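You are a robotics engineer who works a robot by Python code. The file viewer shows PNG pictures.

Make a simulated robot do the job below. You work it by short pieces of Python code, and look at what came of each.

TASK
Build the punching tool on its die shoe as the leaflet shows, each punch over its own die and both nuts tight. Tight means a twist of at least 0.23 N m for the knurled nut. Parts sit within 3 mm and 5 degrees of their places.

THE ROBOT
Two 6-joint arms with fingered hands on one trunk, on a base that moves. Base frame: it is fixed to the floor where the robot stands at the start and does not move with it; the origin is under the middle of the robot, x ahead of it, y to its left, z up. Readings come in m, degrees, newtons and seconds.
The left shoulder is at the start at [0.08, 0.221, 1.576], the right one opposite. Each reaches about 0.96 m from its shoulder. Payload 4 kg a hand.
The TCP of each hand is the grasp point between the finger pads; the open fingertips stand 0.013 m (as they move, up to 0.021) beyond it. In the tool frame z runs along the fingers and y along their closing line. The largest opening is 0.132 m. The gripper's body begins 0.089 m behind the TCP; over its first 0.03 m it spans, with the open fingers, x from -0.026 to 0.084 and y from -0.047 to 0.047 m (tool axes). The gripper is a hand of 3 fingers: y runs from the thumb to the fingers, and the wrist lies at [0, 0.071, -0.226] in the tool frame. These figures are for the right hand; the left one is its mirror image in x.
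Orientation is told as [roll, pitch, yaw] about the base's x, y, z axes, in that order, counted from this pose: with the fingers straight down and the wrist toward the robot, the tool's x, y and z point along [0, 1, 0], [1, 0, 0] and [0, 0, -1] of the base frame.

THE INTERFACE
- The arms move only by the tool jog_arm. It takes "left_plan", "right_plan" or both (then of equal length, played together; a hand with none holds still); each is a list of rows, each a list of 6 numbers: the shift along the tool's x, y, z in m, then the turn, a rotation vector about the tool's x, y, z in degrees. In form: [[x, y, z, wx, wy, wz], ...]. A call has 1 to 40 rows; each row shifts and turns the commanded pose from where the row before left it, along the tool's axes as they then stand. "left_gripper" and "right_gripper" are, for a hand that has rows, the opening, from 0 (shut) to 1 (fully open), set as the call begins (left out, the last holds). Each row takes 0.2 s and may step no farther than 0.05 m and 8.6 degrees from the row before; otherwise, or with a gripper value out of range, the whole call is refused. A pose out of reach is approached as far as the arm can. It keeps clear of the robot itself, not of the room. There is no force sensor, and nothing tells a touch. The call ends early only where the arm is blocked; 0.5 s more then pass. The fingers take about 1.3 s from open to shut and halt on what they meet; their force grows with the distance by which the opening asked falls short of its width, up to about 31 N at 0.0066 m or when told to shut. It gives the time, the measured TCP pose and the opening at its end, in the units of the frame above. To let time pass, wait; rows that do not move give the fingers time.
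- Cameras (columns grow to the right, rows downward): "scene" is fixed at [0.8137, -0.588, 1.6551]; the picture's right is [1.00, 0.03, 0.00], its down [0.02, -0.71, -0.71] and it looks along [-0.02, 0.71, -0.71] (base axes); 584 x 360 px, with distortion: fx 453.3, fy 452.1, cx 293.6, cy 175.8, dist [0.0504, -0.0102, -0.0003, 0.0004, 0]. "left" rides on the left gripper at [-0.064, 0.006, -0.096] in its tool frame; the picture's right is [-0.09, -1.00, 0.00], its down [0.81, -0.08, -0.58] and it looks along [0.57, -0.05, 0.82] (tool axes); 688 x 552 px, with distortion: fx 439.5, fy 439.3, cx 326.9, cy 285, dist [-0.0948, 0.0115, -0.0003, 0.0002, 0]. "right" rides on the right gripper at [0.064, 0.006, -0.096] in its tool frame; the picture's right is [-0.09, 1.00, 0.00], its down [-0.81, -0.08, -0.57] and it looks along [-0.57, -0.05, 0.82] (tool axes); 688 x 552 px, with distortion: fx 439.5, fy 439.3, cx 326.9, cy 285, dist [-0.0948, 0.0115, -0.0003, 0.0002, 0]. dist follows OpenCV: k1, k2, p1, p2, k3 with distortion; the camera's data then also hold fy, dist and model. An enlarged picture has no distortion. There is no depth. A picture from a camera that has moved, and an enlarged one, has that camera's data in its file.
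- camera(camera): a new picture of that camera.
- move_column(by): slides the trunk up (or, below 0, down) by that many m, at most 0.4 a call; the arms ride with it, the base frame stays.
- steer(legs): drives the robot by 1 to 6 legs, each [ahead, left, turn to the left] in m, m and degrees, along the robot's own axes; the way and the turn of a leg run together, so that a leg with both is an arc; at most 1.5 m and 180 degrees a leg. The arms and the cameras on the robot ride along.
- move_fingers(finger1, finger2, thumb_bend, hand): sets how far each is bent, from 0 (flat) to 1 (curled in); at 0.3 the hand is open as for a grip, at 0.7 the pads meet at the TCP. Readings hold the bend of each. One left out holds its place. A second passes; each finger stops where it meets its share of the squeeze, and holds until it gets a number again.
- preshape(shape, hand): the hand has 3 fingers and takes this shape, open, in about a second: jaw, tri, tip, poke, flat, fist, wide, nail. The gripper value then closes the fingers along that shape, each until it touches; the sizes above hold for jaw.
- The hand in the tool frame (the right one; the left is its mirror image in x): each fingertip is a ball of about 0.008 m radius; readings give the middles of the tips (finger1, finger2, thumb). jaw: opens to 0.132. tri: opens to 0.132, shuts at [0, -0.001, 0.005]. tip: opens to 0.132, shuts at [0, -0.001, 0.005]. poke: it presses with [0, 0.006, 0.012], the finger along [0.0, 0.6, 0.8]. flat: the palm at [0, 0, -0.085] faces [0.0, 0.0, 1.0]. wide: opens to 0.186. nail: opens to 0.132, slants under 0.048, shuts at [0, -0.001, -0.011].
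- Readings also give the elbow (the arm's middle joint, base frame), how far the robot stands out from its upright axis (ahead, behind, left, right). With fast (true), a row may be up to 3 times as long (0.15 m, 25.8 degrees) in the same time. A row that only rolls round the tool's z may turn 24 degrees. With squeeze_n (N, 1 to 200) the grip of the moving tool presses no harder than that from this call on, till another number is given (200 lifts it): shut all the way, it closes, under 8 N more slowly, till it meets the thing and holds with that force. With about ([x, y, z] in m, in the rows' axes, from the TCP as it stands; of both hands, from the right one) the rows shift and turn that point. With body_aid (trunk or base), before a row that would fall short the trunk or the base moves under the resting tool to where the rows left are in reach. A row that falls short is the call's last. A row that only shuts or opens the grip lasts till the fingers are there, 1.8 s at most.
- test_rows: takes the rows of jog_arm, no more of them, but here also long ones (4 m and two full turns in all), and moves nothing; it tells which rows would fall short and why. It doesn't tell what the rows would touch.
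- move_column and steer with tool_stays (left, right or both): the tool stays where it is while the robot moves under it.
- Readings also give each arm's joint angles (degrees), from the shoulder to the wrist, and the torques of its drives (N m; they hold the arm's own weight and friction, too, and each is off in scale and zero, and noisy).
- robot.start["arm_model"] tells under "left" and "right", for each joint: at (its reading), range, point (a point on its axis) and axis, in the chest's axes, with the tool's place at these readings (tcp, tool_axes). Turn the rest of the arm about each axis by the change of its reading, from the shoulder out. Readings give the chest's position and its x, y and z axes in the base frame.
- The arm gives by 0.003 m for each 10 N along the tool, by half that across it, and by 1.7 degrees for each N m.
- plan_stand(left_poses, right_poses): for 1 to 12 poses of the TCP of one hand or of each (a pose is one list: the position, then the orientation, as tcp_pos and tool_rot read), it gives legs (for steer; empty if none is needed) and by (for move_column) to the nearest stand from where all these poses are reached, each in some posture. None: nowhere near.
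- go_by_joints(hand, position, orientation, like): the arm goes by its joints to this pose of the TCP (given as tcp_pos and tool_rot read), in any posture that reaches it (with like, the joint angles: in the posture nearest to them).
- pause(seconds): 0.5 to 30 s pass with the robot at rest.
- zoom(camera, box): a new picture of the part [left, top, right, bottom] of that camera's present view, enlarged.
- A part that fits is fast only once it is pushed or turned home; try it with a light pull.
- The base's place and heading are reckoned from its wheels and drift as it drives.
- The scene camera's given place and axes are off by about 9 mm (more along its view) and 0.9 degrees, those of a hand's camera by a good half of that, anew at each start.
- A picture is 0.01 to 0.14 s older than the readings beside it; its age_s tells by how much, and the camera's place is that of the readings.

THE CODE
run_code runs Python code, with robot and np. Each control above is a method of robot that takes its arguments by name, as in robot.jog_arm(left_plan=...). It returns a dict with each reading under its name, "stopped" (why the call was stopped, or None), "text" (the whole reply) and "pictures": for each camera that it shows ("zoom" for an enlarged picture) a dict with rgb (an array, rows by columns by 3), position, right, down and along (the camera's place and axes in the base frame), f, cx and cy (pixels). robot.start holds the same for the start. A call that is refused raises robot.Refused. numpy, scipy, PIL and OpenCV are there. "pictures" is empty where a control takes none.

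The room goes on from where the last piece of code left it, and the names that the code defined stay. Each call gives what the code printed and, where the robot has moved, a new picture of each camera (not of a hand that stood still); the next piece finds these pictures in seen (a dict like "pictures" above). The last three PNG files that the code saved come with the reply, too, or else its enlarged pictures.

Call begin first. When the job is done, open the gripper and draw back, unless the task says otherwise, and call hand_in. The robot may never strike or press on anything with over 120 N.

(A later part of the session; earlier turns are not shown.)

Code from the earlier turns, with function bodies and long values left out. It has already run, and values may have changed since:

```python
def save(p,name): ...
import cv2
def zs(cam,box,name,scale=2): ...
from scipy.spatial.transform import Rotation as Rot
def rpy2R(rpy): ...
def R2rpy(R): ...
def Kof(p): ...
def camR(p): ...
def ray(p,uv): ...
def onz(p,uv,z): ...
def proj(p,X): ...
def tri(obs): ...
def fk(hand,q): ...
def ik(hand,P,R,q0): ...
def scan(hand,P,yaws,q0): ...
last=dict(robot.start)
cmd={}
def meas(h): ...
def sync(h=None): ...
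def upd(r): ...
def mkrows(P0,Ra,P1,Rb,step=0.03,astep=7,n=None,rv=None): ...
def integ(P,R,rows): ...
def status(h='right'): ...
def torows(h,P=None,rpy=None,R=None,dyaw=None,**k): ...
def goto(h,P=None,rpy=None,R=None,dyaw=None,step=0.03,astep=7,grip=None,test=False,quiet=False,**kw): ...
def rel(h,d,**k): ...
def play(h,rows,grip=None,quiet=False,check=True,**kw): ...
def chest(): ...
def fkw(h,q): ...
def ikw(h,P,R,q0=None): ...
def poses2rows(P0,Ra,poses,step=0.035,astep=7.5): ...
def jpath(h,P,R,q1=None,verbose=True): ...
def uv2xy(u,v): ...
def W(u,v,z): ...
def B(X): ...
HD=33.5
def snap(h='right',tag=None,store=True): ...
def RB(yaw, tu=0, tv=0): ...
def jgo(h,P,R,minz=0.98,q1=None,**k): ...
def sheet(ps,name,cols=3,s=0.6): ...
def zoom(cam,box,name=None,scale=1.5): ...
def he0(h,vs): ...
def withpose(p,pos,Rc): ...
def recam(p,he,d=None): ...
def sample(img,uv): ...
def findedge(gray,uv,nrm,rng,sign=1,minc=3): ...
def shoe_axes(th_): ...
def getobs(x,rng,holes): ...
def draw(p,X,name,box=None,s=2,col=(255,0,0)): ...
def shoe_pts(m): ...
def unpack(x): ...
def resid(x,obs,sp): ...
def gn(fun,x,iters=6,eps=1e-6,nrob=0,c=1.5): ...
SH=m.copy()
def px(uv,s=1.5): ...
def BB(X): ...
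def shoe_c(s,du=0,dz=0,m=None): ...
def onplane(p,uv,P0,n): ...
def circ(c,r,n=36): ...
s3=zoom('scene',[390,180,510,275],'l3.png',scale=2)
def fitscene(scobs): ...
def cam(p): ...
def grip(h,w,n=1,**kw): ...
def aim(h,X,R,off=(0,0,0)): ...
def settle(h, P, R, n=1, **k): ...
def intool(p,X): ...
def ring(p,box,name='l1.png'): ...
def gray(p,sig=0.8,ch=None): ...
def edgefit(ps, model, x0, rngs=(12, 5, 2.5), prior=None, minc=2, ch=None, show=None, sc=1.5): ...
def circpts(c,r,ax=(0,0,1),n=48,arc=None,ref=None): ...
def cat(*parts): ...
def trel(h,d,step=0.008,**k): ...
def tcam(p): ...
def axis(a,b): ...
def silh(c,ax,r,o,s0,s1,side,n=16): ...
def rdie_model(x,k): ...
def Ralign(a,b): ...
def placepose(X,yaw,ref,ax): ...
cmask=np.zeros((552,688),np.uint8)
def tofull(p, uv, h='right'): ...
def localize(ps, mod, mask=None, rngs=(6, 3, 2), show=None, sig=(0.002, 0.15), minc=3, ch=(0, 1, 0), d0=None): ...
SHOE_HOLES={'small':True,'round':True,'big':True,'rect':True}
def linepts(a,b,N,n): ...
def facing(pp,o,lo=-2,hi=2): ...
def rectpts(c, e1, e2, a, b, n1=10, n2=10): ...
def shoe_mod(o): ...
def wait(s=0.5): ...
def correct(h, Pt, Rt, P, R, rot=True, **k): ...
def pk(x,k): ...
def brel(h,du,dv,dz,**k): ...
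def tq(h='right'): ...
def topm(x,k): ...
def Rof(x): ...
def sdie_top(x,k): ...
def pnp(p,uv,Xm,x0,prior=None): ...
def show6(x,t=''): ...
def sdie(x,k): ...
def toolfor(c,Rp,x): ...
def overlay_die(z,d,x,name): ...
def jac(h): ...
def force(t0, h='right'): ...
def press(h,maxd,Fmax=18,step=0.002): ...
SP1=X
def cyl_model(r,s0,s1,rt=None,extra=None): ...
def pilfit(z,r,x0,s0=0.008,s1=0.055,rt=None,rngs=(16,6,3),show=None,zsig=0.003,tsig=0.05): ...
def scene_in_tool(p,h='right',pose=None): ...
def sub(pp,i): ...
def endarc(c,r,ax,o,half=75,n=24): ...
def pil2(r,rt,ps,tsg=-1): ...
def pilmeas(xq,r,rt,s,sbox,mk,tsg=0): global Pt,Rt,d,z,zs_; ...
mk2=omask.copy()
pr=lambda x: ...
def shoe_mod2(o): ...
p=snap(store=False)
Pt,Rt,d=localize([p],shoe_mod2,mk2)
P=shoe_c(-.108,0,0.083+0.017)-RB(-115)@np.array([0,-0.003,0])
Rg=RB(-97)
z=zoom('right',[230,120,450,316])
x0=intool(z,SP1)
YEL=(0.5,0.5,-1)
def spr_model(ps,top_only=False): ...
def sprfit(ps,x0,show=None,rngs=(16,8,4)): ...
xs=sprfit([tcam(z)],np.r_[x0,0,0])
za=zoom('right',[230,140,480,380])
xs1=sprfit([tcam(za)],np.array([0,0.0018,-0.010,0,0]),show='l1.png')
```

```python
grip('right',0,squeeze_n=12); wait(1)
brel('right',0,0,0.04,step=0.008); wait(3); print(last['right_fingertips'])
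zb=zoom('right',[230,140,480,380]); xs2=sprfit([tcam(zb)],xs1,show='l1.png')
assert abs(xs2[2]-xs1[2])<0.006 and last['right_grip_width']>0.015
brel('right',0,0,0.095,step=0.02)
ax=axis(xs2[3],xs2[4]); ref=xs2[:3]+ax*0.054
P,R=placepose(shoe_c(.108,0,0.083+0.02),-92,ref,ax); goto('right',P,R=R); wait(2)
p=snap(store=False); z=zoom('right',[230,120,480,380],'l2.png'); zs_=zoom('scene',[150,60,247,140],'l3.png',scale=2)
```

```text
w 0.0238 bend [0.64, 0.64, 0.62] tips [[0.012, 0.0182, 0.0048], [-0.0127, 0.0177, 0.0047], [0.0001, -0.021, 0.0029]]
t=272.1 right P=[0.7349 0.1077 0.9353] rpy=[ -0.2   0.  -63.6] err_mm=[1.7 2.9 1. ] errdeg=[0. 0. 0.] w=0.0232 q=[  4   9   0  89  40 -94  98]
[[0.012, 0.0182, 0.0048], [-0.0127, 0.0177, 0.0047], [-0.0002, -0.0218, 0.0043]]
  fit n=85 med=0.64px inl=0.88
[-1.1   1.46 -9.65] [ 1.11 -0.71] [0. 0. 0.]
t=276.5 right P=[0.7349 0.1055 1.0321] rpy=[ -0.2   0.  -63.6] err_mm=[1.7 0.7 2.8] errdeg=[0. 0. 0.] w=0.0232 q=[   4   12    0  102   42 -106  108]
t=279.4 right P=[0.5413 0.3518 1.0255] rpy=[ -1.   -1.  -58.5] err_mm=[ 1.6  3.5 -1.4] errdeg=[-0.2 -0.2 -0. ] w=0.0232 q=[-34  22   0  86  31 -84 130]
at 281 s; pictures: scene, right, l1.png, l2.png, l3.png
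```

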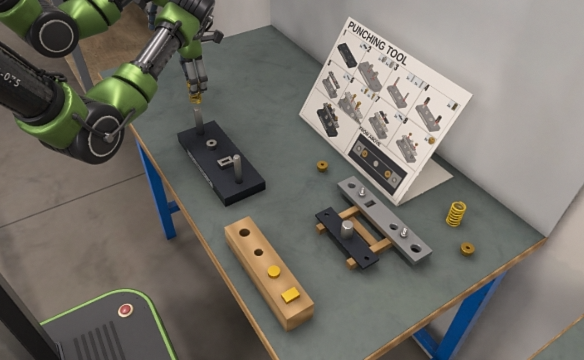

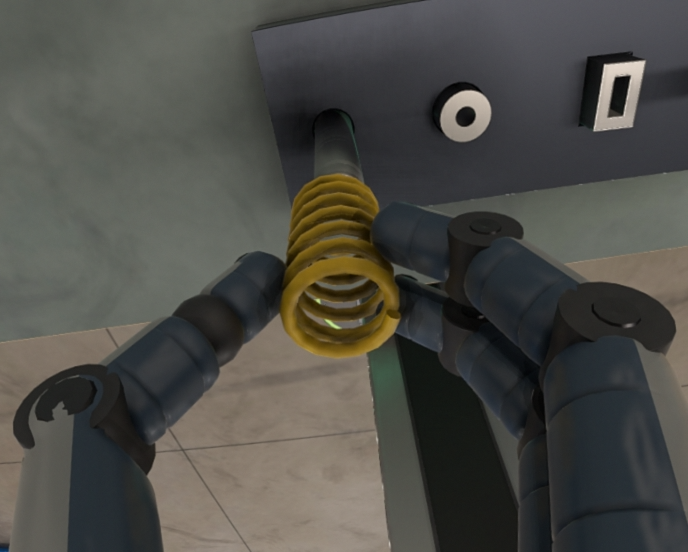

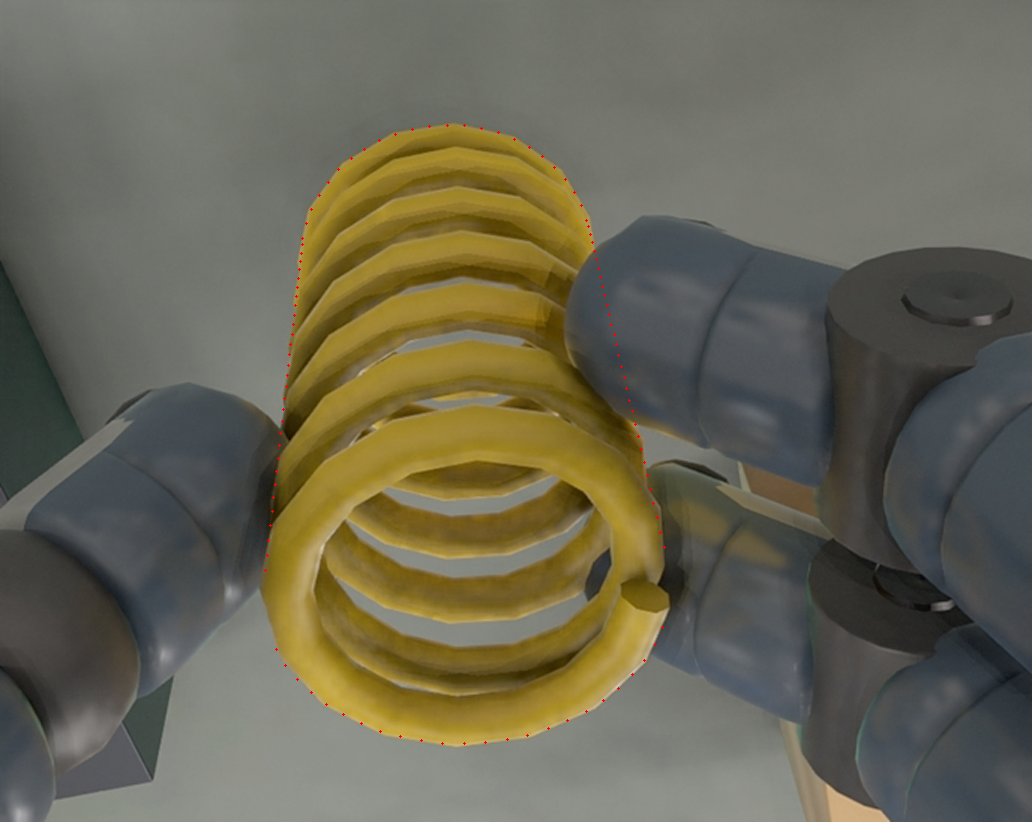

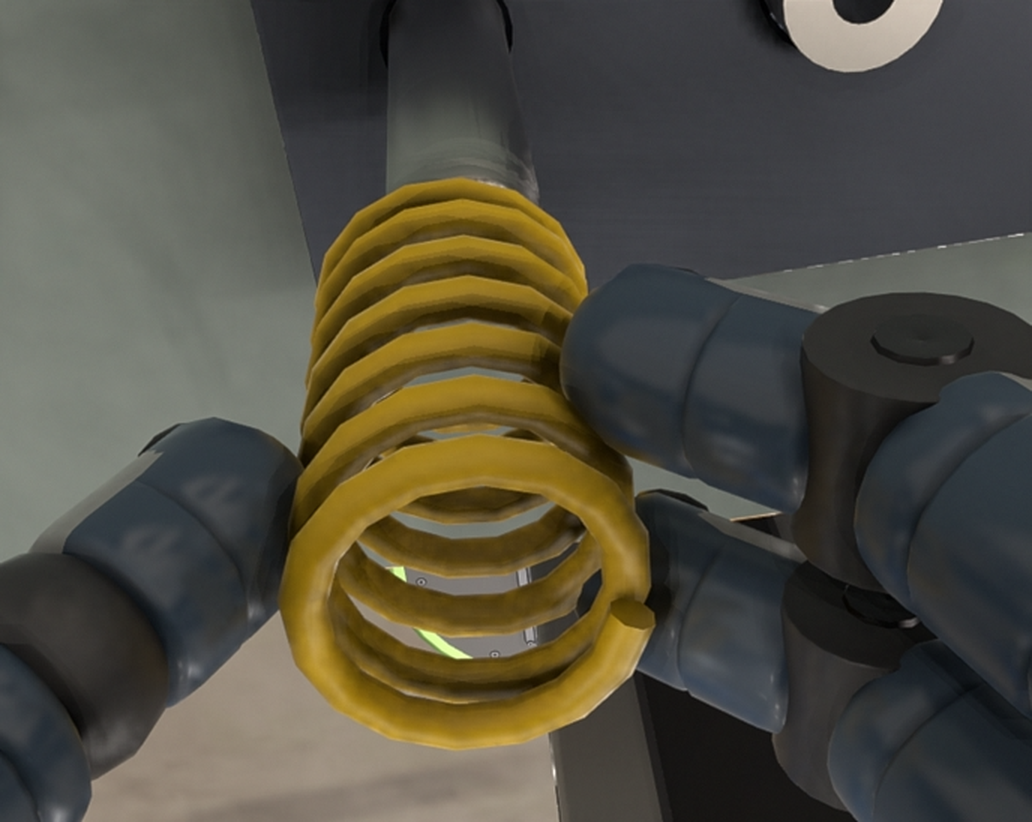

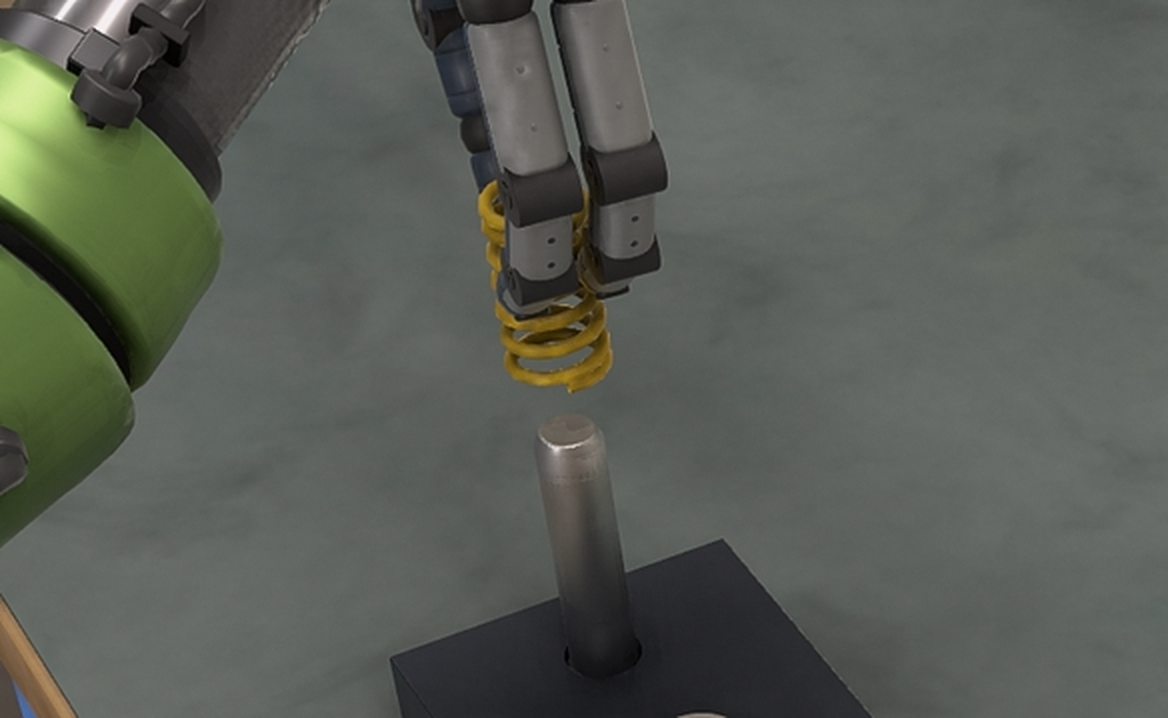

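```python
mk=cmask.copy(); cv2.rectangle(mk,(275,100),(410,365),1,-1)
Pt,Rt,d=localize([p],shoe_mod2,mk)
xs3=sprfit([tcam(z),scene_in_tool(zs_,pose=(Pt,Rt))],xs2,show='l1.png',rngs=(8,4,3))
print('pillar top',B(onz(cam(zs_),[px((566,430),2)],SH[2]+0.083)[0]-shoe_c(.108))*1000)
ax=axis(xs3[3],xs3[4]); ref=xs3[:3]+ax*0.054
print('spring bottom',B(Pt+Rt@ref-shoe_c(.108))*1000,np.degrees(B(Rt@ax))[:2])
P,R=placepose(shoe_c(.108,0,0.083+0.004),-92,ref,ax); correct('right',Pt,Rt,P,R,step=0.005,astep=1); wait(1)
p=snap(store=False); z=zoom('right',[230,120,480,380],'l2.png'); zs_=zoom('scene',[150,70,247,130],'l3.png',scale=2)
Pt,Rt,d=localize([p],shoe_mod2,mk); print('spring bottom',B(Pt+Rt@ref-shoe_c(.108))*1000,np.degrees(B(Rt@ax))[:2])
```

```text
loc n=114 med=0.61 inl=1.00 d_mm=[-1.21 -1.    0.62] deg=[-0.03  0.09 -0.07] sd=[0.31 0.23 0.2 ]
  fit n=149 med=0.56px inl=0.82
[ -0.03   1.45 -10.28] [ 0.28 -0.74] [ 0.56 -0.29 -0.59]
pillar top [ 0.3197 -1.0062 83.    ]
spring bottom [  2.1481   1.8367 102.8043] [-0.8148 -0.1077]
  correction mm [ -2.77  -1.92 -15.8 ] deg [ 0.54 -0.62  0.09]
t=283.1 right P=[0.5412 0.3458 1.0108] rpy=[ -0.2  -0.4 -58.5] err_mm=[ 2.7  0.7 -0.3] errdeg=[ 0.2  0.  -0.1] w=0.0232 q=[-34  20   0  87  32 -82 128]
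  loc n=107 med=0.68 inl=1.00 d_mm=[-1.71 -0.38 -0.16] deg=[ 0.01  0.12 -0.16] sd=[0.28 0.19 0.15]
spring bottom [-1.3375 -1.9811 87.2999] [0.0011 0.4114]
at 284 s; pictures: scene, right, l1.png, l2.png, l3.png
```

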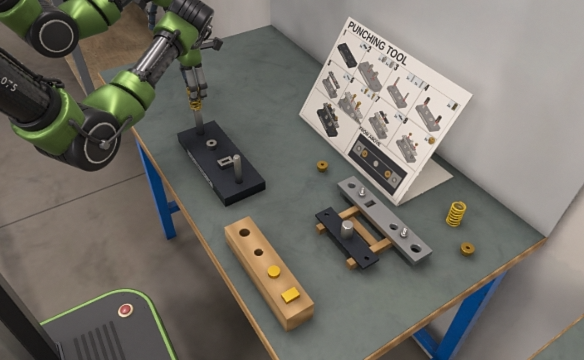

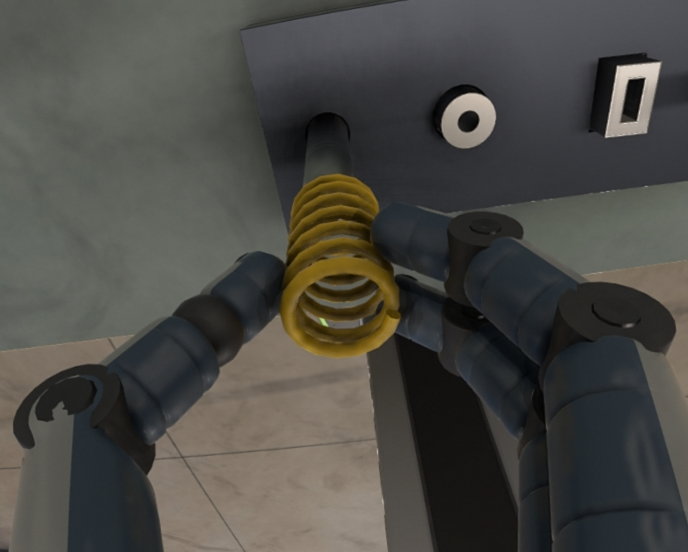

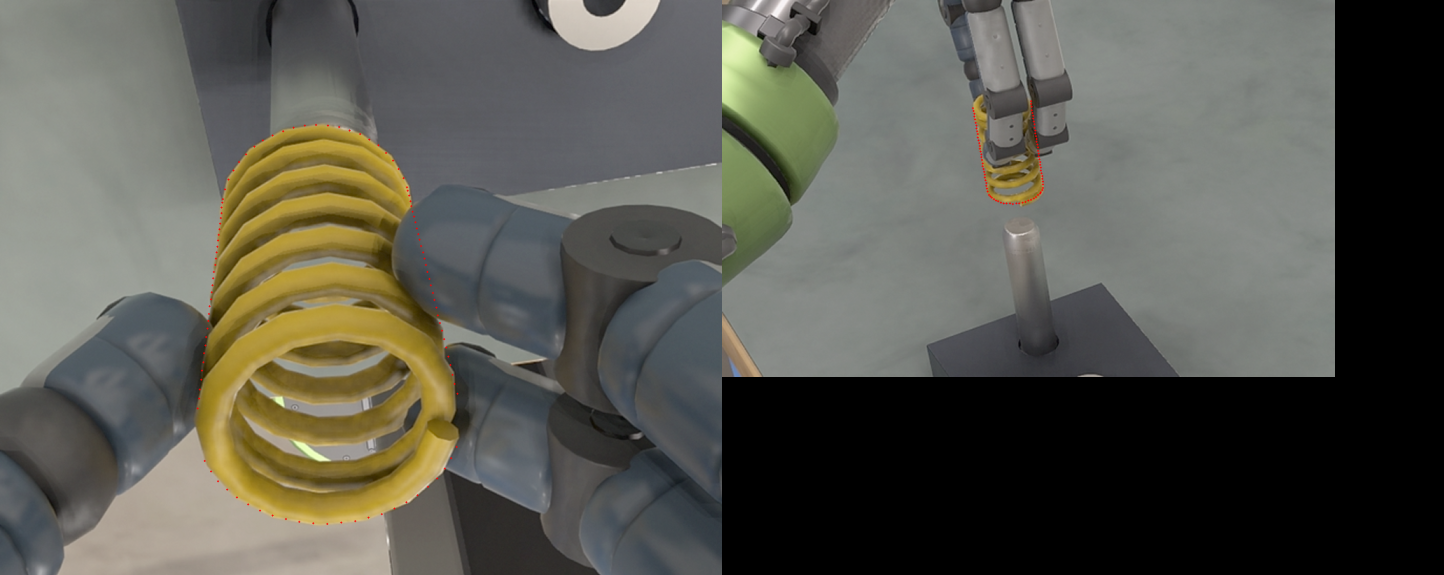

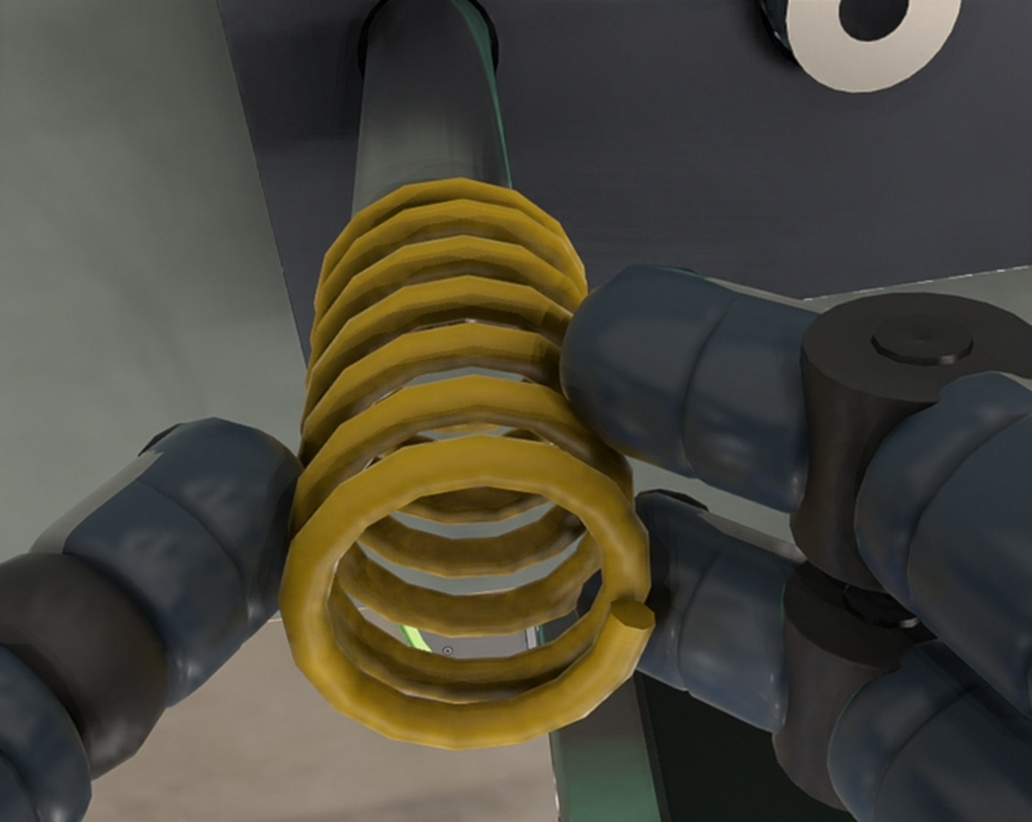

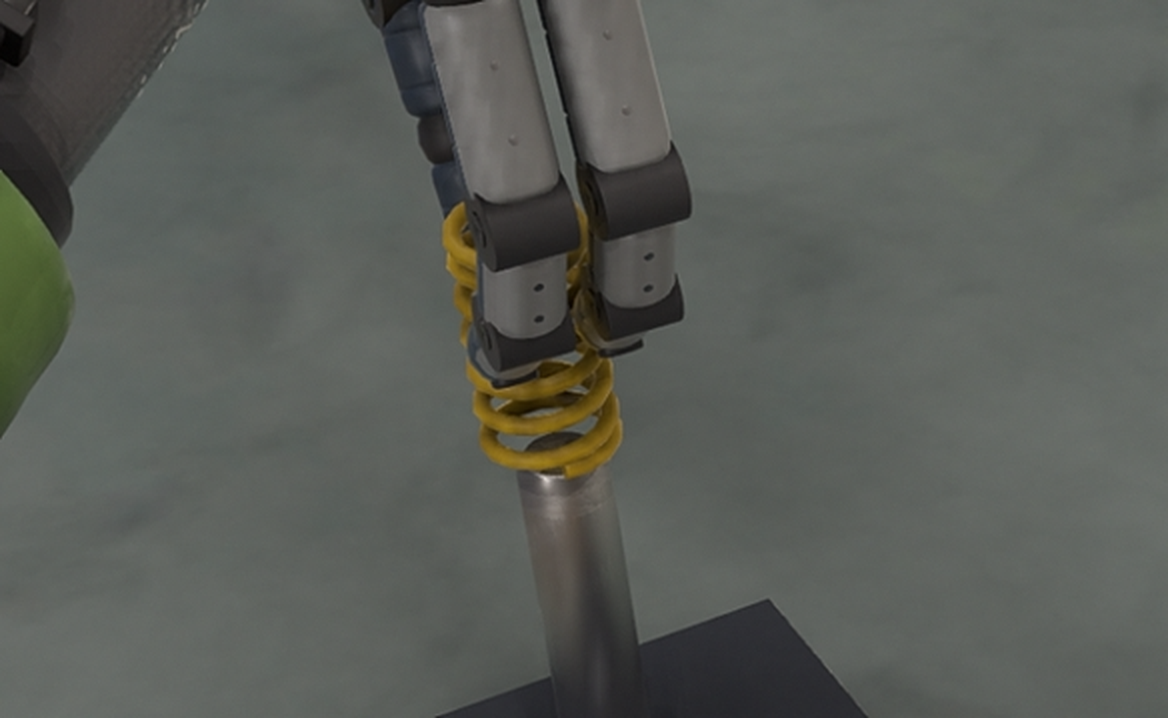

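```python
def servo(target_fn,mod,mk,tol=0.0006,n=3,h='right'):
    global Pt,Rt,d
    for i in range(n+1):
        wait(0.5); p=snap(store=False); Pt,Rt,d=localize([p],mod,mk)
        e=target_fn(Pt,Rt); print('   err mm',np.round(B(e)*1000,2))
        if np.linalg.norm(e[:2])<tol or i==n: return e
        rel(h,-np.r_[e[:2],0]*0.8,quiet=True)
servo(lambda Pt,Rt:Pt+Rt@ref-shoe_c(.108,0,0.083)-W(0,-0.0004,0),shoe_mod2,mk)
dd=press('right',0.021,Fmax=6,step=0.003)
if dd>0.02: dd=press('right',0.06,Fmax=6,step=0.006)
```

```text
loc n=107 med=0.60 inl=1.00 d_mm=[-1.68 -0.36 -0.14] deg=[ 0.01  0.12 -0.14] sd=[0.28 0.19 0.15]
   err mm [-1.31 -1.58  4.32]
  loc n=106 med=0.63 inl=1.00 d_mm=[-0.9  -0.58  0.55] deg=[-0.    0.08 -0.13] sd=[0.29 0.2  0.15]
   err mm [-1.07  0.03  4.42]
  loc n=108 med=0.59 inl=0.97 d_mm=[-0.06 -1.21 -1.36] deg=[-0.07  0.09 -0.08] sd=[0.29 0.2  0.15]
   err mm [ 0.38 -0.19  5.41]
  d=3 z=1.0081 ez=-0.0 F=[-0.5 -1.1  2.2]
  d=6 z=1.0060 ez=0.9 F=[-0.4 -0.4  0.8]
  d=9 z=1.0028 ez=0.7 F=[-0.  -0.4  1.1]
  d=12 z=1.0000 ez=0.9 F=[-0.4 -0.6  1.4]
  d=15 z=0.9972 ez=1.1 F=[-0.6 -1.1  1.9]
  d=18 z=0.9935 ez=0.4 F=[-0.2 -0.3  0.2]
  d=21 z=0.9913 ez=1.2 F=[-0.4 -0.3  0.7]
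  d=6 z=0.9855 ez=1.4 F=[-0.  -0.6  0.7]
  d=12 z=0.9785 ez=0.4 F=[ 0.2 -0.3  0.9]
  d=18 z=0.9729 ez=0.8 F=[ 0.3  0.2 -0.2]
  d=24 z=0.9675 ez=1.4 F=[ 0.2 -0.4  0.3]
  d=30 z=0.9613 ez=1.2 F=[ 0.3 -0.4  0.8]
  d=36 z=0.9552 ez=1.1 F=[ 0.4 -0.1  0.8]
  d=42 z=0.9493 ez=1.2 F=[0.2 0.1 0.2]
  d=48 z=0.9409 ez=-1.2 F=[ 0.2 -0.2  0.8]
  d=54 z=0.9371 ez=1.0 F=[ 0.1 -0.5  1.2]
  d=60 z=0.9299 ez=-0.2 F=[-0.  -0.2  0.6]
at 297 s; pictures: scene, right
```

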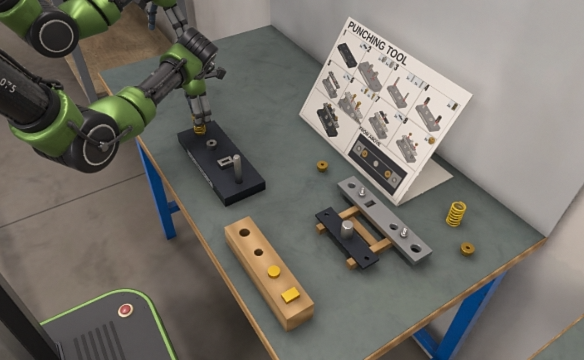

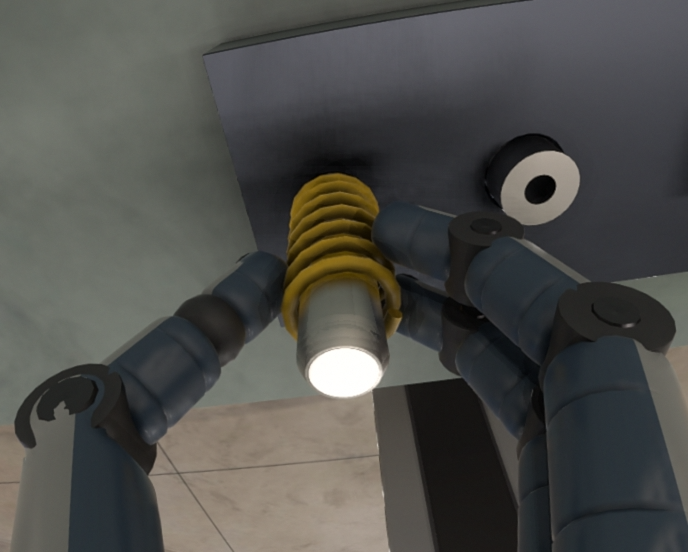

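```python
dd=press('right',0.012,Fmax=3.5,step=0.002)
brel('right',0,0,0.001); grip('right',0.05); wait()
brel('right',0,0,0.10,step=0.015); wait()
zs_=zoom('scene',[160,85,290,225],'l2.png',scale=2)
print(last['trunk travel left (down, up)'],last['stands out'],last['robot x, y, heading'])
def reach(h,P,R,dbase=(0,0),dz=0,q0=None):
    c,A=chest(); c=c+W(dbase[0],dbase[1],dz)
    q,e=ik(h,A.T@(np.array(P)-c),A.T@R,q0 if q0 is not None else [0,20,0,70,35,-90,100]); return np.round(q).astype(int),round(e,1)
SP2=onz(cam(s3),px([(655,200)],2),0.9038)[0]; NUT2=onz(cam(s3),px([(718,507)],2),0.870)[0]; print(B(SP2),B(NUT2))
for db in ((0.10,0),(0.14,0),(0.14,-0.1),(0.18,-0.1)):
  for dz in (0,-0.08,-0.16):
    print(db,dz,reach('right',np.r_[SP2[:2],0.895],RB(-150),db,dz),reach('right',np.r_[SP2[:2],0.98],RB(-150),db,dz),reach('right',np.r_[NUT2[:2],0.865],RB(-150),db,dz))
```

```text
d=2 z=0.9285 ez=0.4 F=[ 0.6 -0.1 -0.8]
  d=4 z=0.9263 ez=0.2 F=[ 0.2 -0.2  0.6]
  d=6 z=0.9250 ez=0.9 F=[0.6 0.7 1. ]
  d=8 z=0.9246 ez=2.5 F=[ 0.2 -0.8  3.5]
  d=10 z=0.9240 ez=3.9 F=[-0.8 -0.3  7.5]
t=299.8 right P=[0.5396 0.3464 0.924 ] rpy=[ -0.1  -0.4 -58.5] err_mm=[ 0.2 -0.8  2.9] errdeg=[ 0.3 -0.1 -0.1] w=0.0228 q=[-34  20   0  72  33 -70 120]
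w 0.0496 bend [0.55, 0.55, 0.55] tips [[0.0118, 0.0318, 0.0058], [-0.0122, 0.0338, 0.0058], [0.0001, -0.0343, 0.0045]]
t=303.4 right P=[0.5392 0.3475 1.0207] rpy=[ -0.1  -0.4 -58.5] err_mm=[-0.2  0.3 -0.4] errdeg=[ 0.3 -0.1 -0.1] w=0.0496 q=[-34  20   0  88  31 -83 129]
[-0.768, 0.072] [0.631, 0.29, 0.504, 0.319] [0.195, -0.0431, 33.4]
[ 1.0219 -0.5649  0.9038] [ 0.982  -0.6403  0.87  ]
(0.1, 0) 0 (array([ 20,  52,   0,  12,  48, -37,  97]), np.float64(53.9)) (array([ 20,  59,   0,  12,  41, -46, 107]), np.float64(22.5)) (array([ 27,  50,   0,  12,  51, -39,  88]), np.float64(62.5))
(0.1, 0) -0.08 (array([ 20,  59,   0,  12,  42, -46, 107]), np.float64(24.1)) (array([ 20,  66,   0,  12,  37, -56, 114]), np.float64(1.1)) (array([ 27,  56,   0,  12,  45, -48,  97]), np.float64(30.1))
(0.1, 0) -0.16 (array([ 20,  65,   0,  12,  37, -55, 114]), np.float64(2.3)) (array([ 21,  59,   0,  39,  31, -73, 127]), np.float64(0.0)) (array([ 28,  63,   0,  12,  40, -57, 105]), np.float64(5.8))
(0.14, 0) 0 (array([ 21,  52,   0,  12,  47, -41,  98]), np.float64(28.8)) (array([ 22,  54,   0,  22,  38, -55, 112]), np.float64(0.0)) (array([ 29,  49,   0,  12,  50, -43,  89]), np.float64(39.1))
(0.14, 0) -0.08 (array([ 22,  56,   0,  17,  39, -53, 109]), np.float64(0.0)) (array([ 22,  48,   0,  47,  32, -71, 124]), np.float64(0.0)) (array([ 29,  56,   0,  12,  44, -52,  98]), np.float64(7.1))
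(0.14, 0) -0.16 (array([ 22,  48,   0,  46,  32, -70, 124]), np.float64(0.0)) (array([ 22,  49,   0,  58,  31, -81, 131]), np.float64(0.0)) (array([ 29,  48,   0,  42,  36, -70, 114]), np.float64(0.0))
(0.14, -0.1) 0 (array([ 13,  51,   0,  12,  44, -39, 108]), np.float64(9.5)) (array([ 13,  42,   0,  45,  31, -59, 128]), np.float64(0.0)) (array([ 21,  48,   0,  12,  48, -41,  97]), np.float64(12.2))
(0.14, -0.1) -0.08 (array([ 13,  42,   0,  44,  31, -58, 127]), np.float64(0.0)) (array([ 13,  41,   0,  60,  28, -72, 135]), np.float64(0.0)) (array([ 21,  39,   0,  44,  35, -60, 118]), np.float64(0.0))
(0.14, -0.1) -0.16 (array([ 13,  41,   0,  59,  28, -71, 135]), np.float64(0.0)) (array([ 13,  44,   0,  68,  26, -82, 140]), np.float64(0.0)) (array([ 21,  37,   0,  61,  31, -73, 126]), np.float64(0.0))
(0.18, -0.1) 0 (array([ 14,  37,   0,  39,  35, -51, 120]), np.float64(0.0)) (array([ 14,  33,   0,  61,  29, -66, 131]), np.float64(0.0)) (array([ 22,  36,   0,  35,  40, -52, 107]), np.float64(0.0))
(0.18, -0.1) -0.08 (array([ 14,  33,   0,  60,  30, -65, 130]), np.float64(0.0)) (array([ 14,  34,   0,  73,  27, -77, 137]), np.float64(0.0)) (array([ 22,  30,   0,  59,  34, -66, 120]), np.float64(0.0))
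(0.18, -0.1) -0.16 (array([ 14,  34,   0,  72,  27, -76, 137]), np.float64(0.0)) (array([ 14,  37,   0,  80,  27, -87, 142]), np.float64(0.0)) (array([ 22,  30,   0,  72,  31, -78, 128]), np.float64(0.0))
at 304 s; pictures: scene, right, l2.png
```

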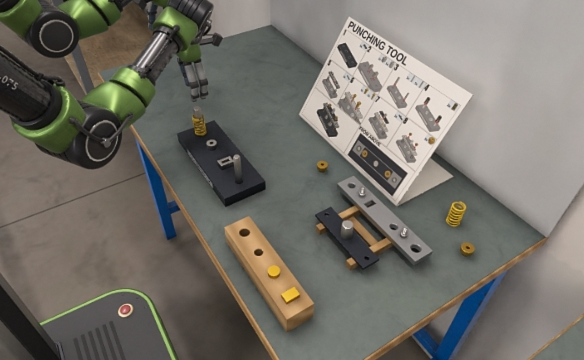

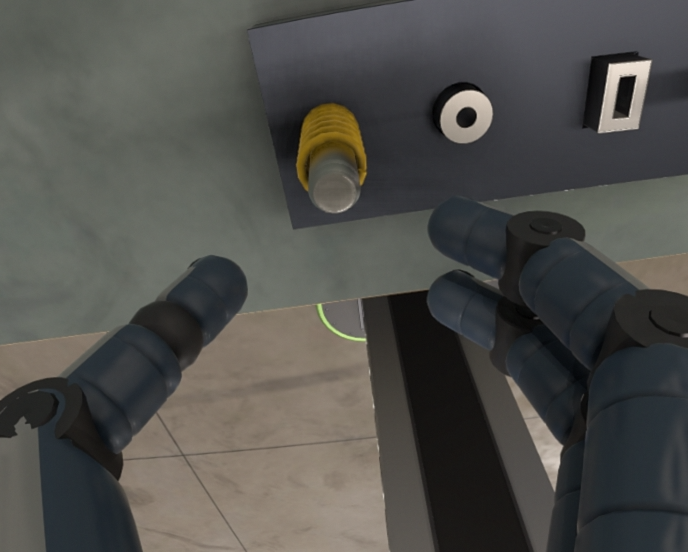

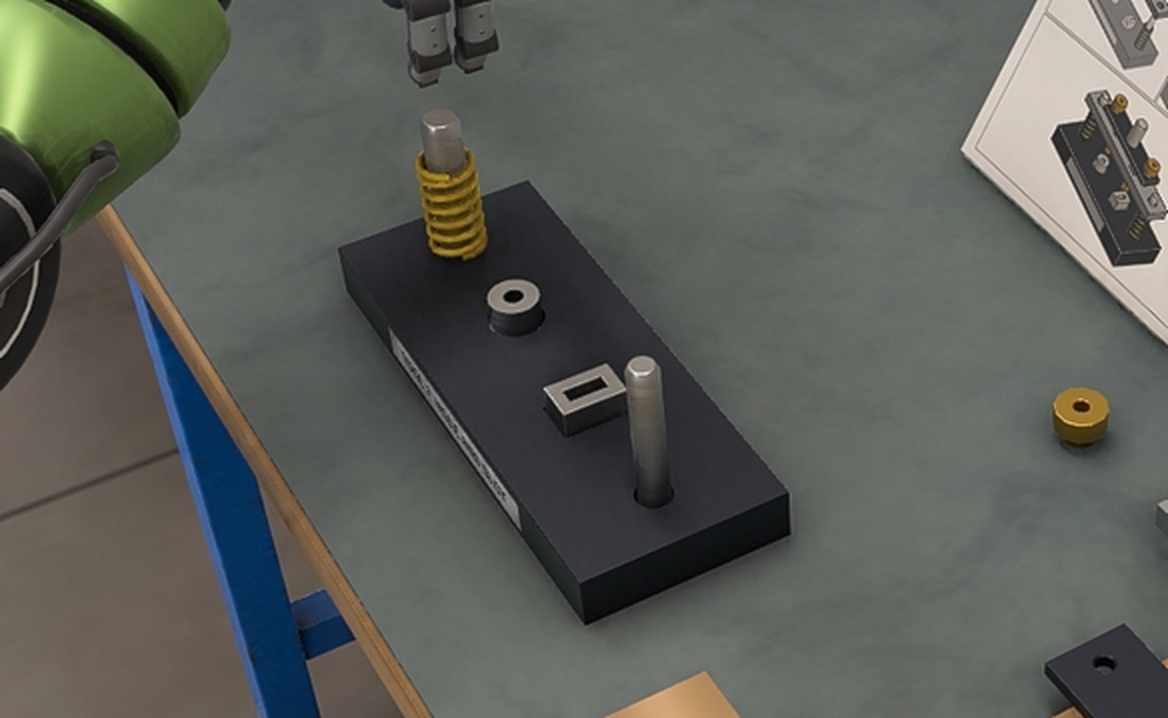

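```python
DR=[np.eye(3),np.zeros(3)]
def meas(h): return DR[0]@np.array(last[h+'_tcp_pos'],float)+DR[1], DR[0]@rpy2R(last[h+'_tool_rot'])
def chest(): return DR[0]@np.array(last['chest position'],float)+DR[1], DR[0]@np.array(last['chest axes'],float).T
def adopt(d,h='right'):
    P,R=meas(h); Rz=Rot.from_rotvec([0,0,d[5]]).as_matrix(); t=P+np.r_[d[:2],0]-Rz@P
    DR[0]=Rz@DR[0]; DR[1]=Rz@DR[1]+t
    for hh in cmd: cmd[hh]=(Rz@cmd[hh][0]+t,Rz@cmd[hh][1])
def drive(du,dv,turn=0):
    r=upd(robot.steer(legs=[[float(du),float(dv),float(turn)]])); wait(1); sync(); c,A=chest(); print('chest',B(c),'head',np.degrees(np.arctan2(A[1,0],A[0,0]))-HD); return r
def column(by):
    upd(robot.move_column(by=float(by))); wait(0.7); sync(); print('chest',B(chest()[0]),last['trunk travel left (down, up)'])
SHOE_HOLES['big']=False
goto('right',W(0.56,-0.20,1.04),R=RB(-120))
goto('right',W(0.54,-0.14,1.04),R=RB(-120))
r=drive(0.17,-0.10); print(r['stopped']); status()
p=snap(store=False)
X=shoe_mod2(cam(p)['position'])[0]; draw(cam(p),X,'l1.png',s=1.5);
```

```text
t=306.0 right P=[0.5781 0.1448 1.039 ] rpy=[  0.2   0.  -86.3] err_mm=[ 0.7  2.5 -1. ] errdeg=[ 0.  -0.2  0.2] w=0.0496 q=[-18  -6   0 124  25 -86 144]
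t=307.1 right P=[0.5267 0.1821 1.042 ] rpy=[  0.2   0.  -86.3] err_mm=[-0.9  0.8  2. ] errdeg=[ 0.  -0.2  0.2] w=0.0496 q=[-30  -5   0 123  19 -83 153]
chest [ 0.3161 -0.2402  1.5165] head -0.09756904612628858
None
t=310.5 right P=[0.7275 0.1926 1.0412] rpy=[  0.2   0.  -86.4] err_mm=[0. 0. 0.] errdeg=[0. 0. 0.] w=0.0496 q=[-29  -5   0 123  19 -83 153]
at 311 s; pictures: scene, right, left, l1.png
```

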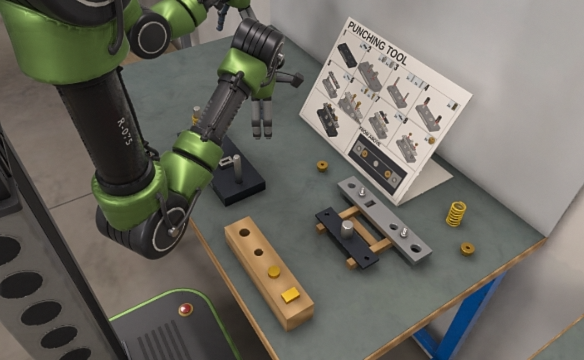

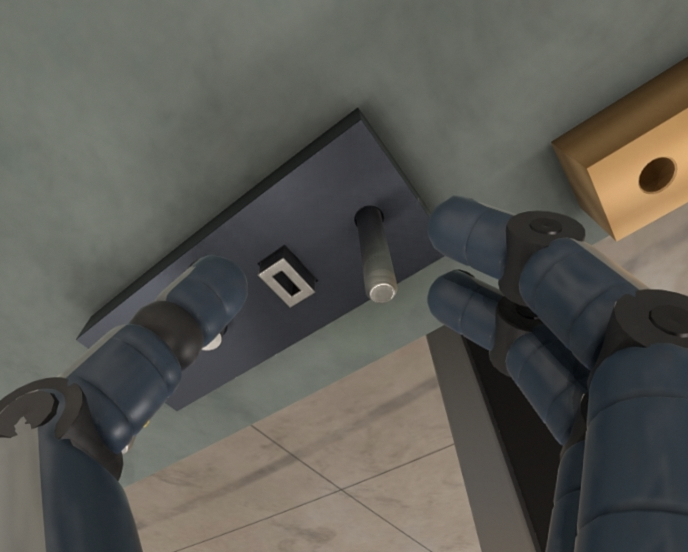

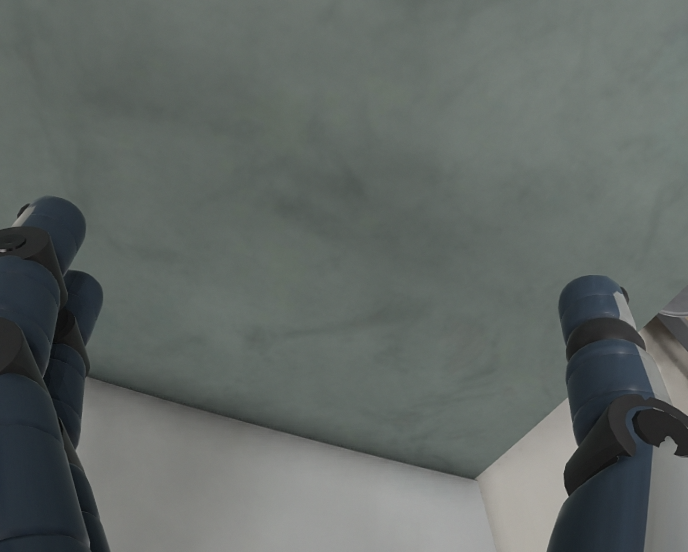

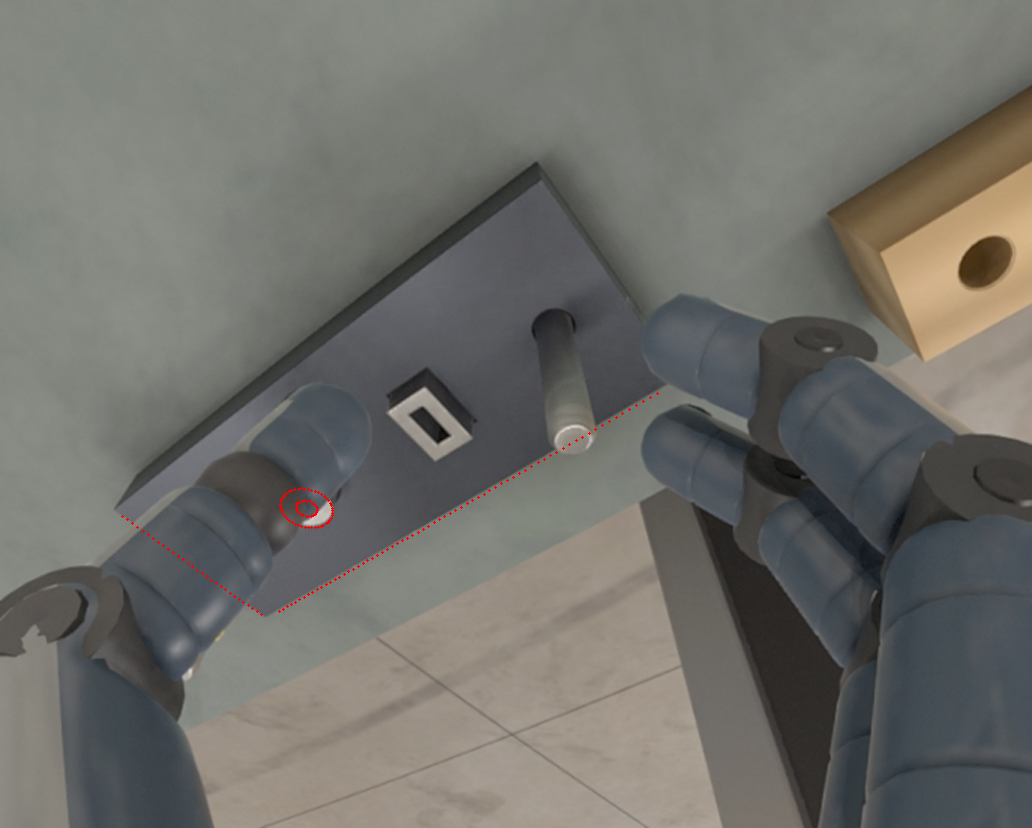

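```python
goto('right',W(0.78,-0.45,1.04),R=RB(-120))
goto('right',W(0.87,-0.53,1.02),R=RB(-110)); wait(); h1=snap(); hz1=zoom('scene',[310,165,445,280],'l2.png',scale=2)
goto('right',W(0.86,-0.58,1.0),R=RB(-170)); wait(); h2=snap()
column(-0.05)
Rg=RB(-150)
goto('right',aim('right',np.r_[SP2[:2],0.96],Rg,(0,0.0015,0)),R=Rg)
goto('right',aim('right',np.r_[SP2[:2],0.935],Rg,(0,0.0015,0)),R=Rg,step=0.012); wait(1)
z=zoom('right',[230,120,450,316])
x0=intool(z,SP2); print(x0)
xs=sprfit([tcam(z)],np.r_[x0,0,0],show='l1.png',rngs=(40,16,8,4))
sheet([h1,h2],'v.png',cols=2,s=1)
```

```text
t=313.3 right P=[0.8977 0.054  1.0392] rpy=[  0.2   0.1 -86.4] err_mm=[-1.1 -1.3 -0.8] errdeg=[ 0.1 -0.2  0.1] w=0.0496 q=[  8  -1   0 119  37 -98 124]
t=314.8 right P=[1.019  0.0378 1.0191] rpy=[ -0.1  -0.1 -76.5] err_mm=[ 1.  -0.4 -0.9] errdeg=[-0.1  0.1 -0. ] w=0.0496 q=[  17   16    0   94   41 -103  106]
t=317.6 right P=[ 1.0385 -0.0107  1.0003] rpy=[   0.1    0.2 -136.7] err_mm=[ 1.2 -1.7  0.3] errdeg=[ 0.1 -0.2 -0.2] w=0.0496 q=[ 18   7   0 103  19 -74 152]
chest [ 0.315  -0.2403  1.4674] [-0.719, 0.121]
t=321.8 right P=[1.1638 0.0933 0.9602] rpy=[  -0.1   -0.3 -116.6] err_mm=[-0.8 -1.   0.2] errdeg=[-0.2  0.2 -0.1] w=0.0496 q=[ 14  34   0  65  28 -70 133]
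t=322.8 right P=[1.1654 0.0949 0.9366] rpy=[   0.    -0.3 -116.6] err_mm=[0.8 0.6 1.6] errdeg=[-0.3  0.1 -0.1] w=0.0496 q=[ 13  34   0  60  29 -66 131]
[0.0011 0.0022 0.0314]
  fit n=100 med=0.64px inl=0.84
[ 4.09 -1.28 31.58] [-1.29 -0.27] [0. 0. 0.]
at 324 s; pictures: scene, right, left, l2.png, l1.png, v.png
```

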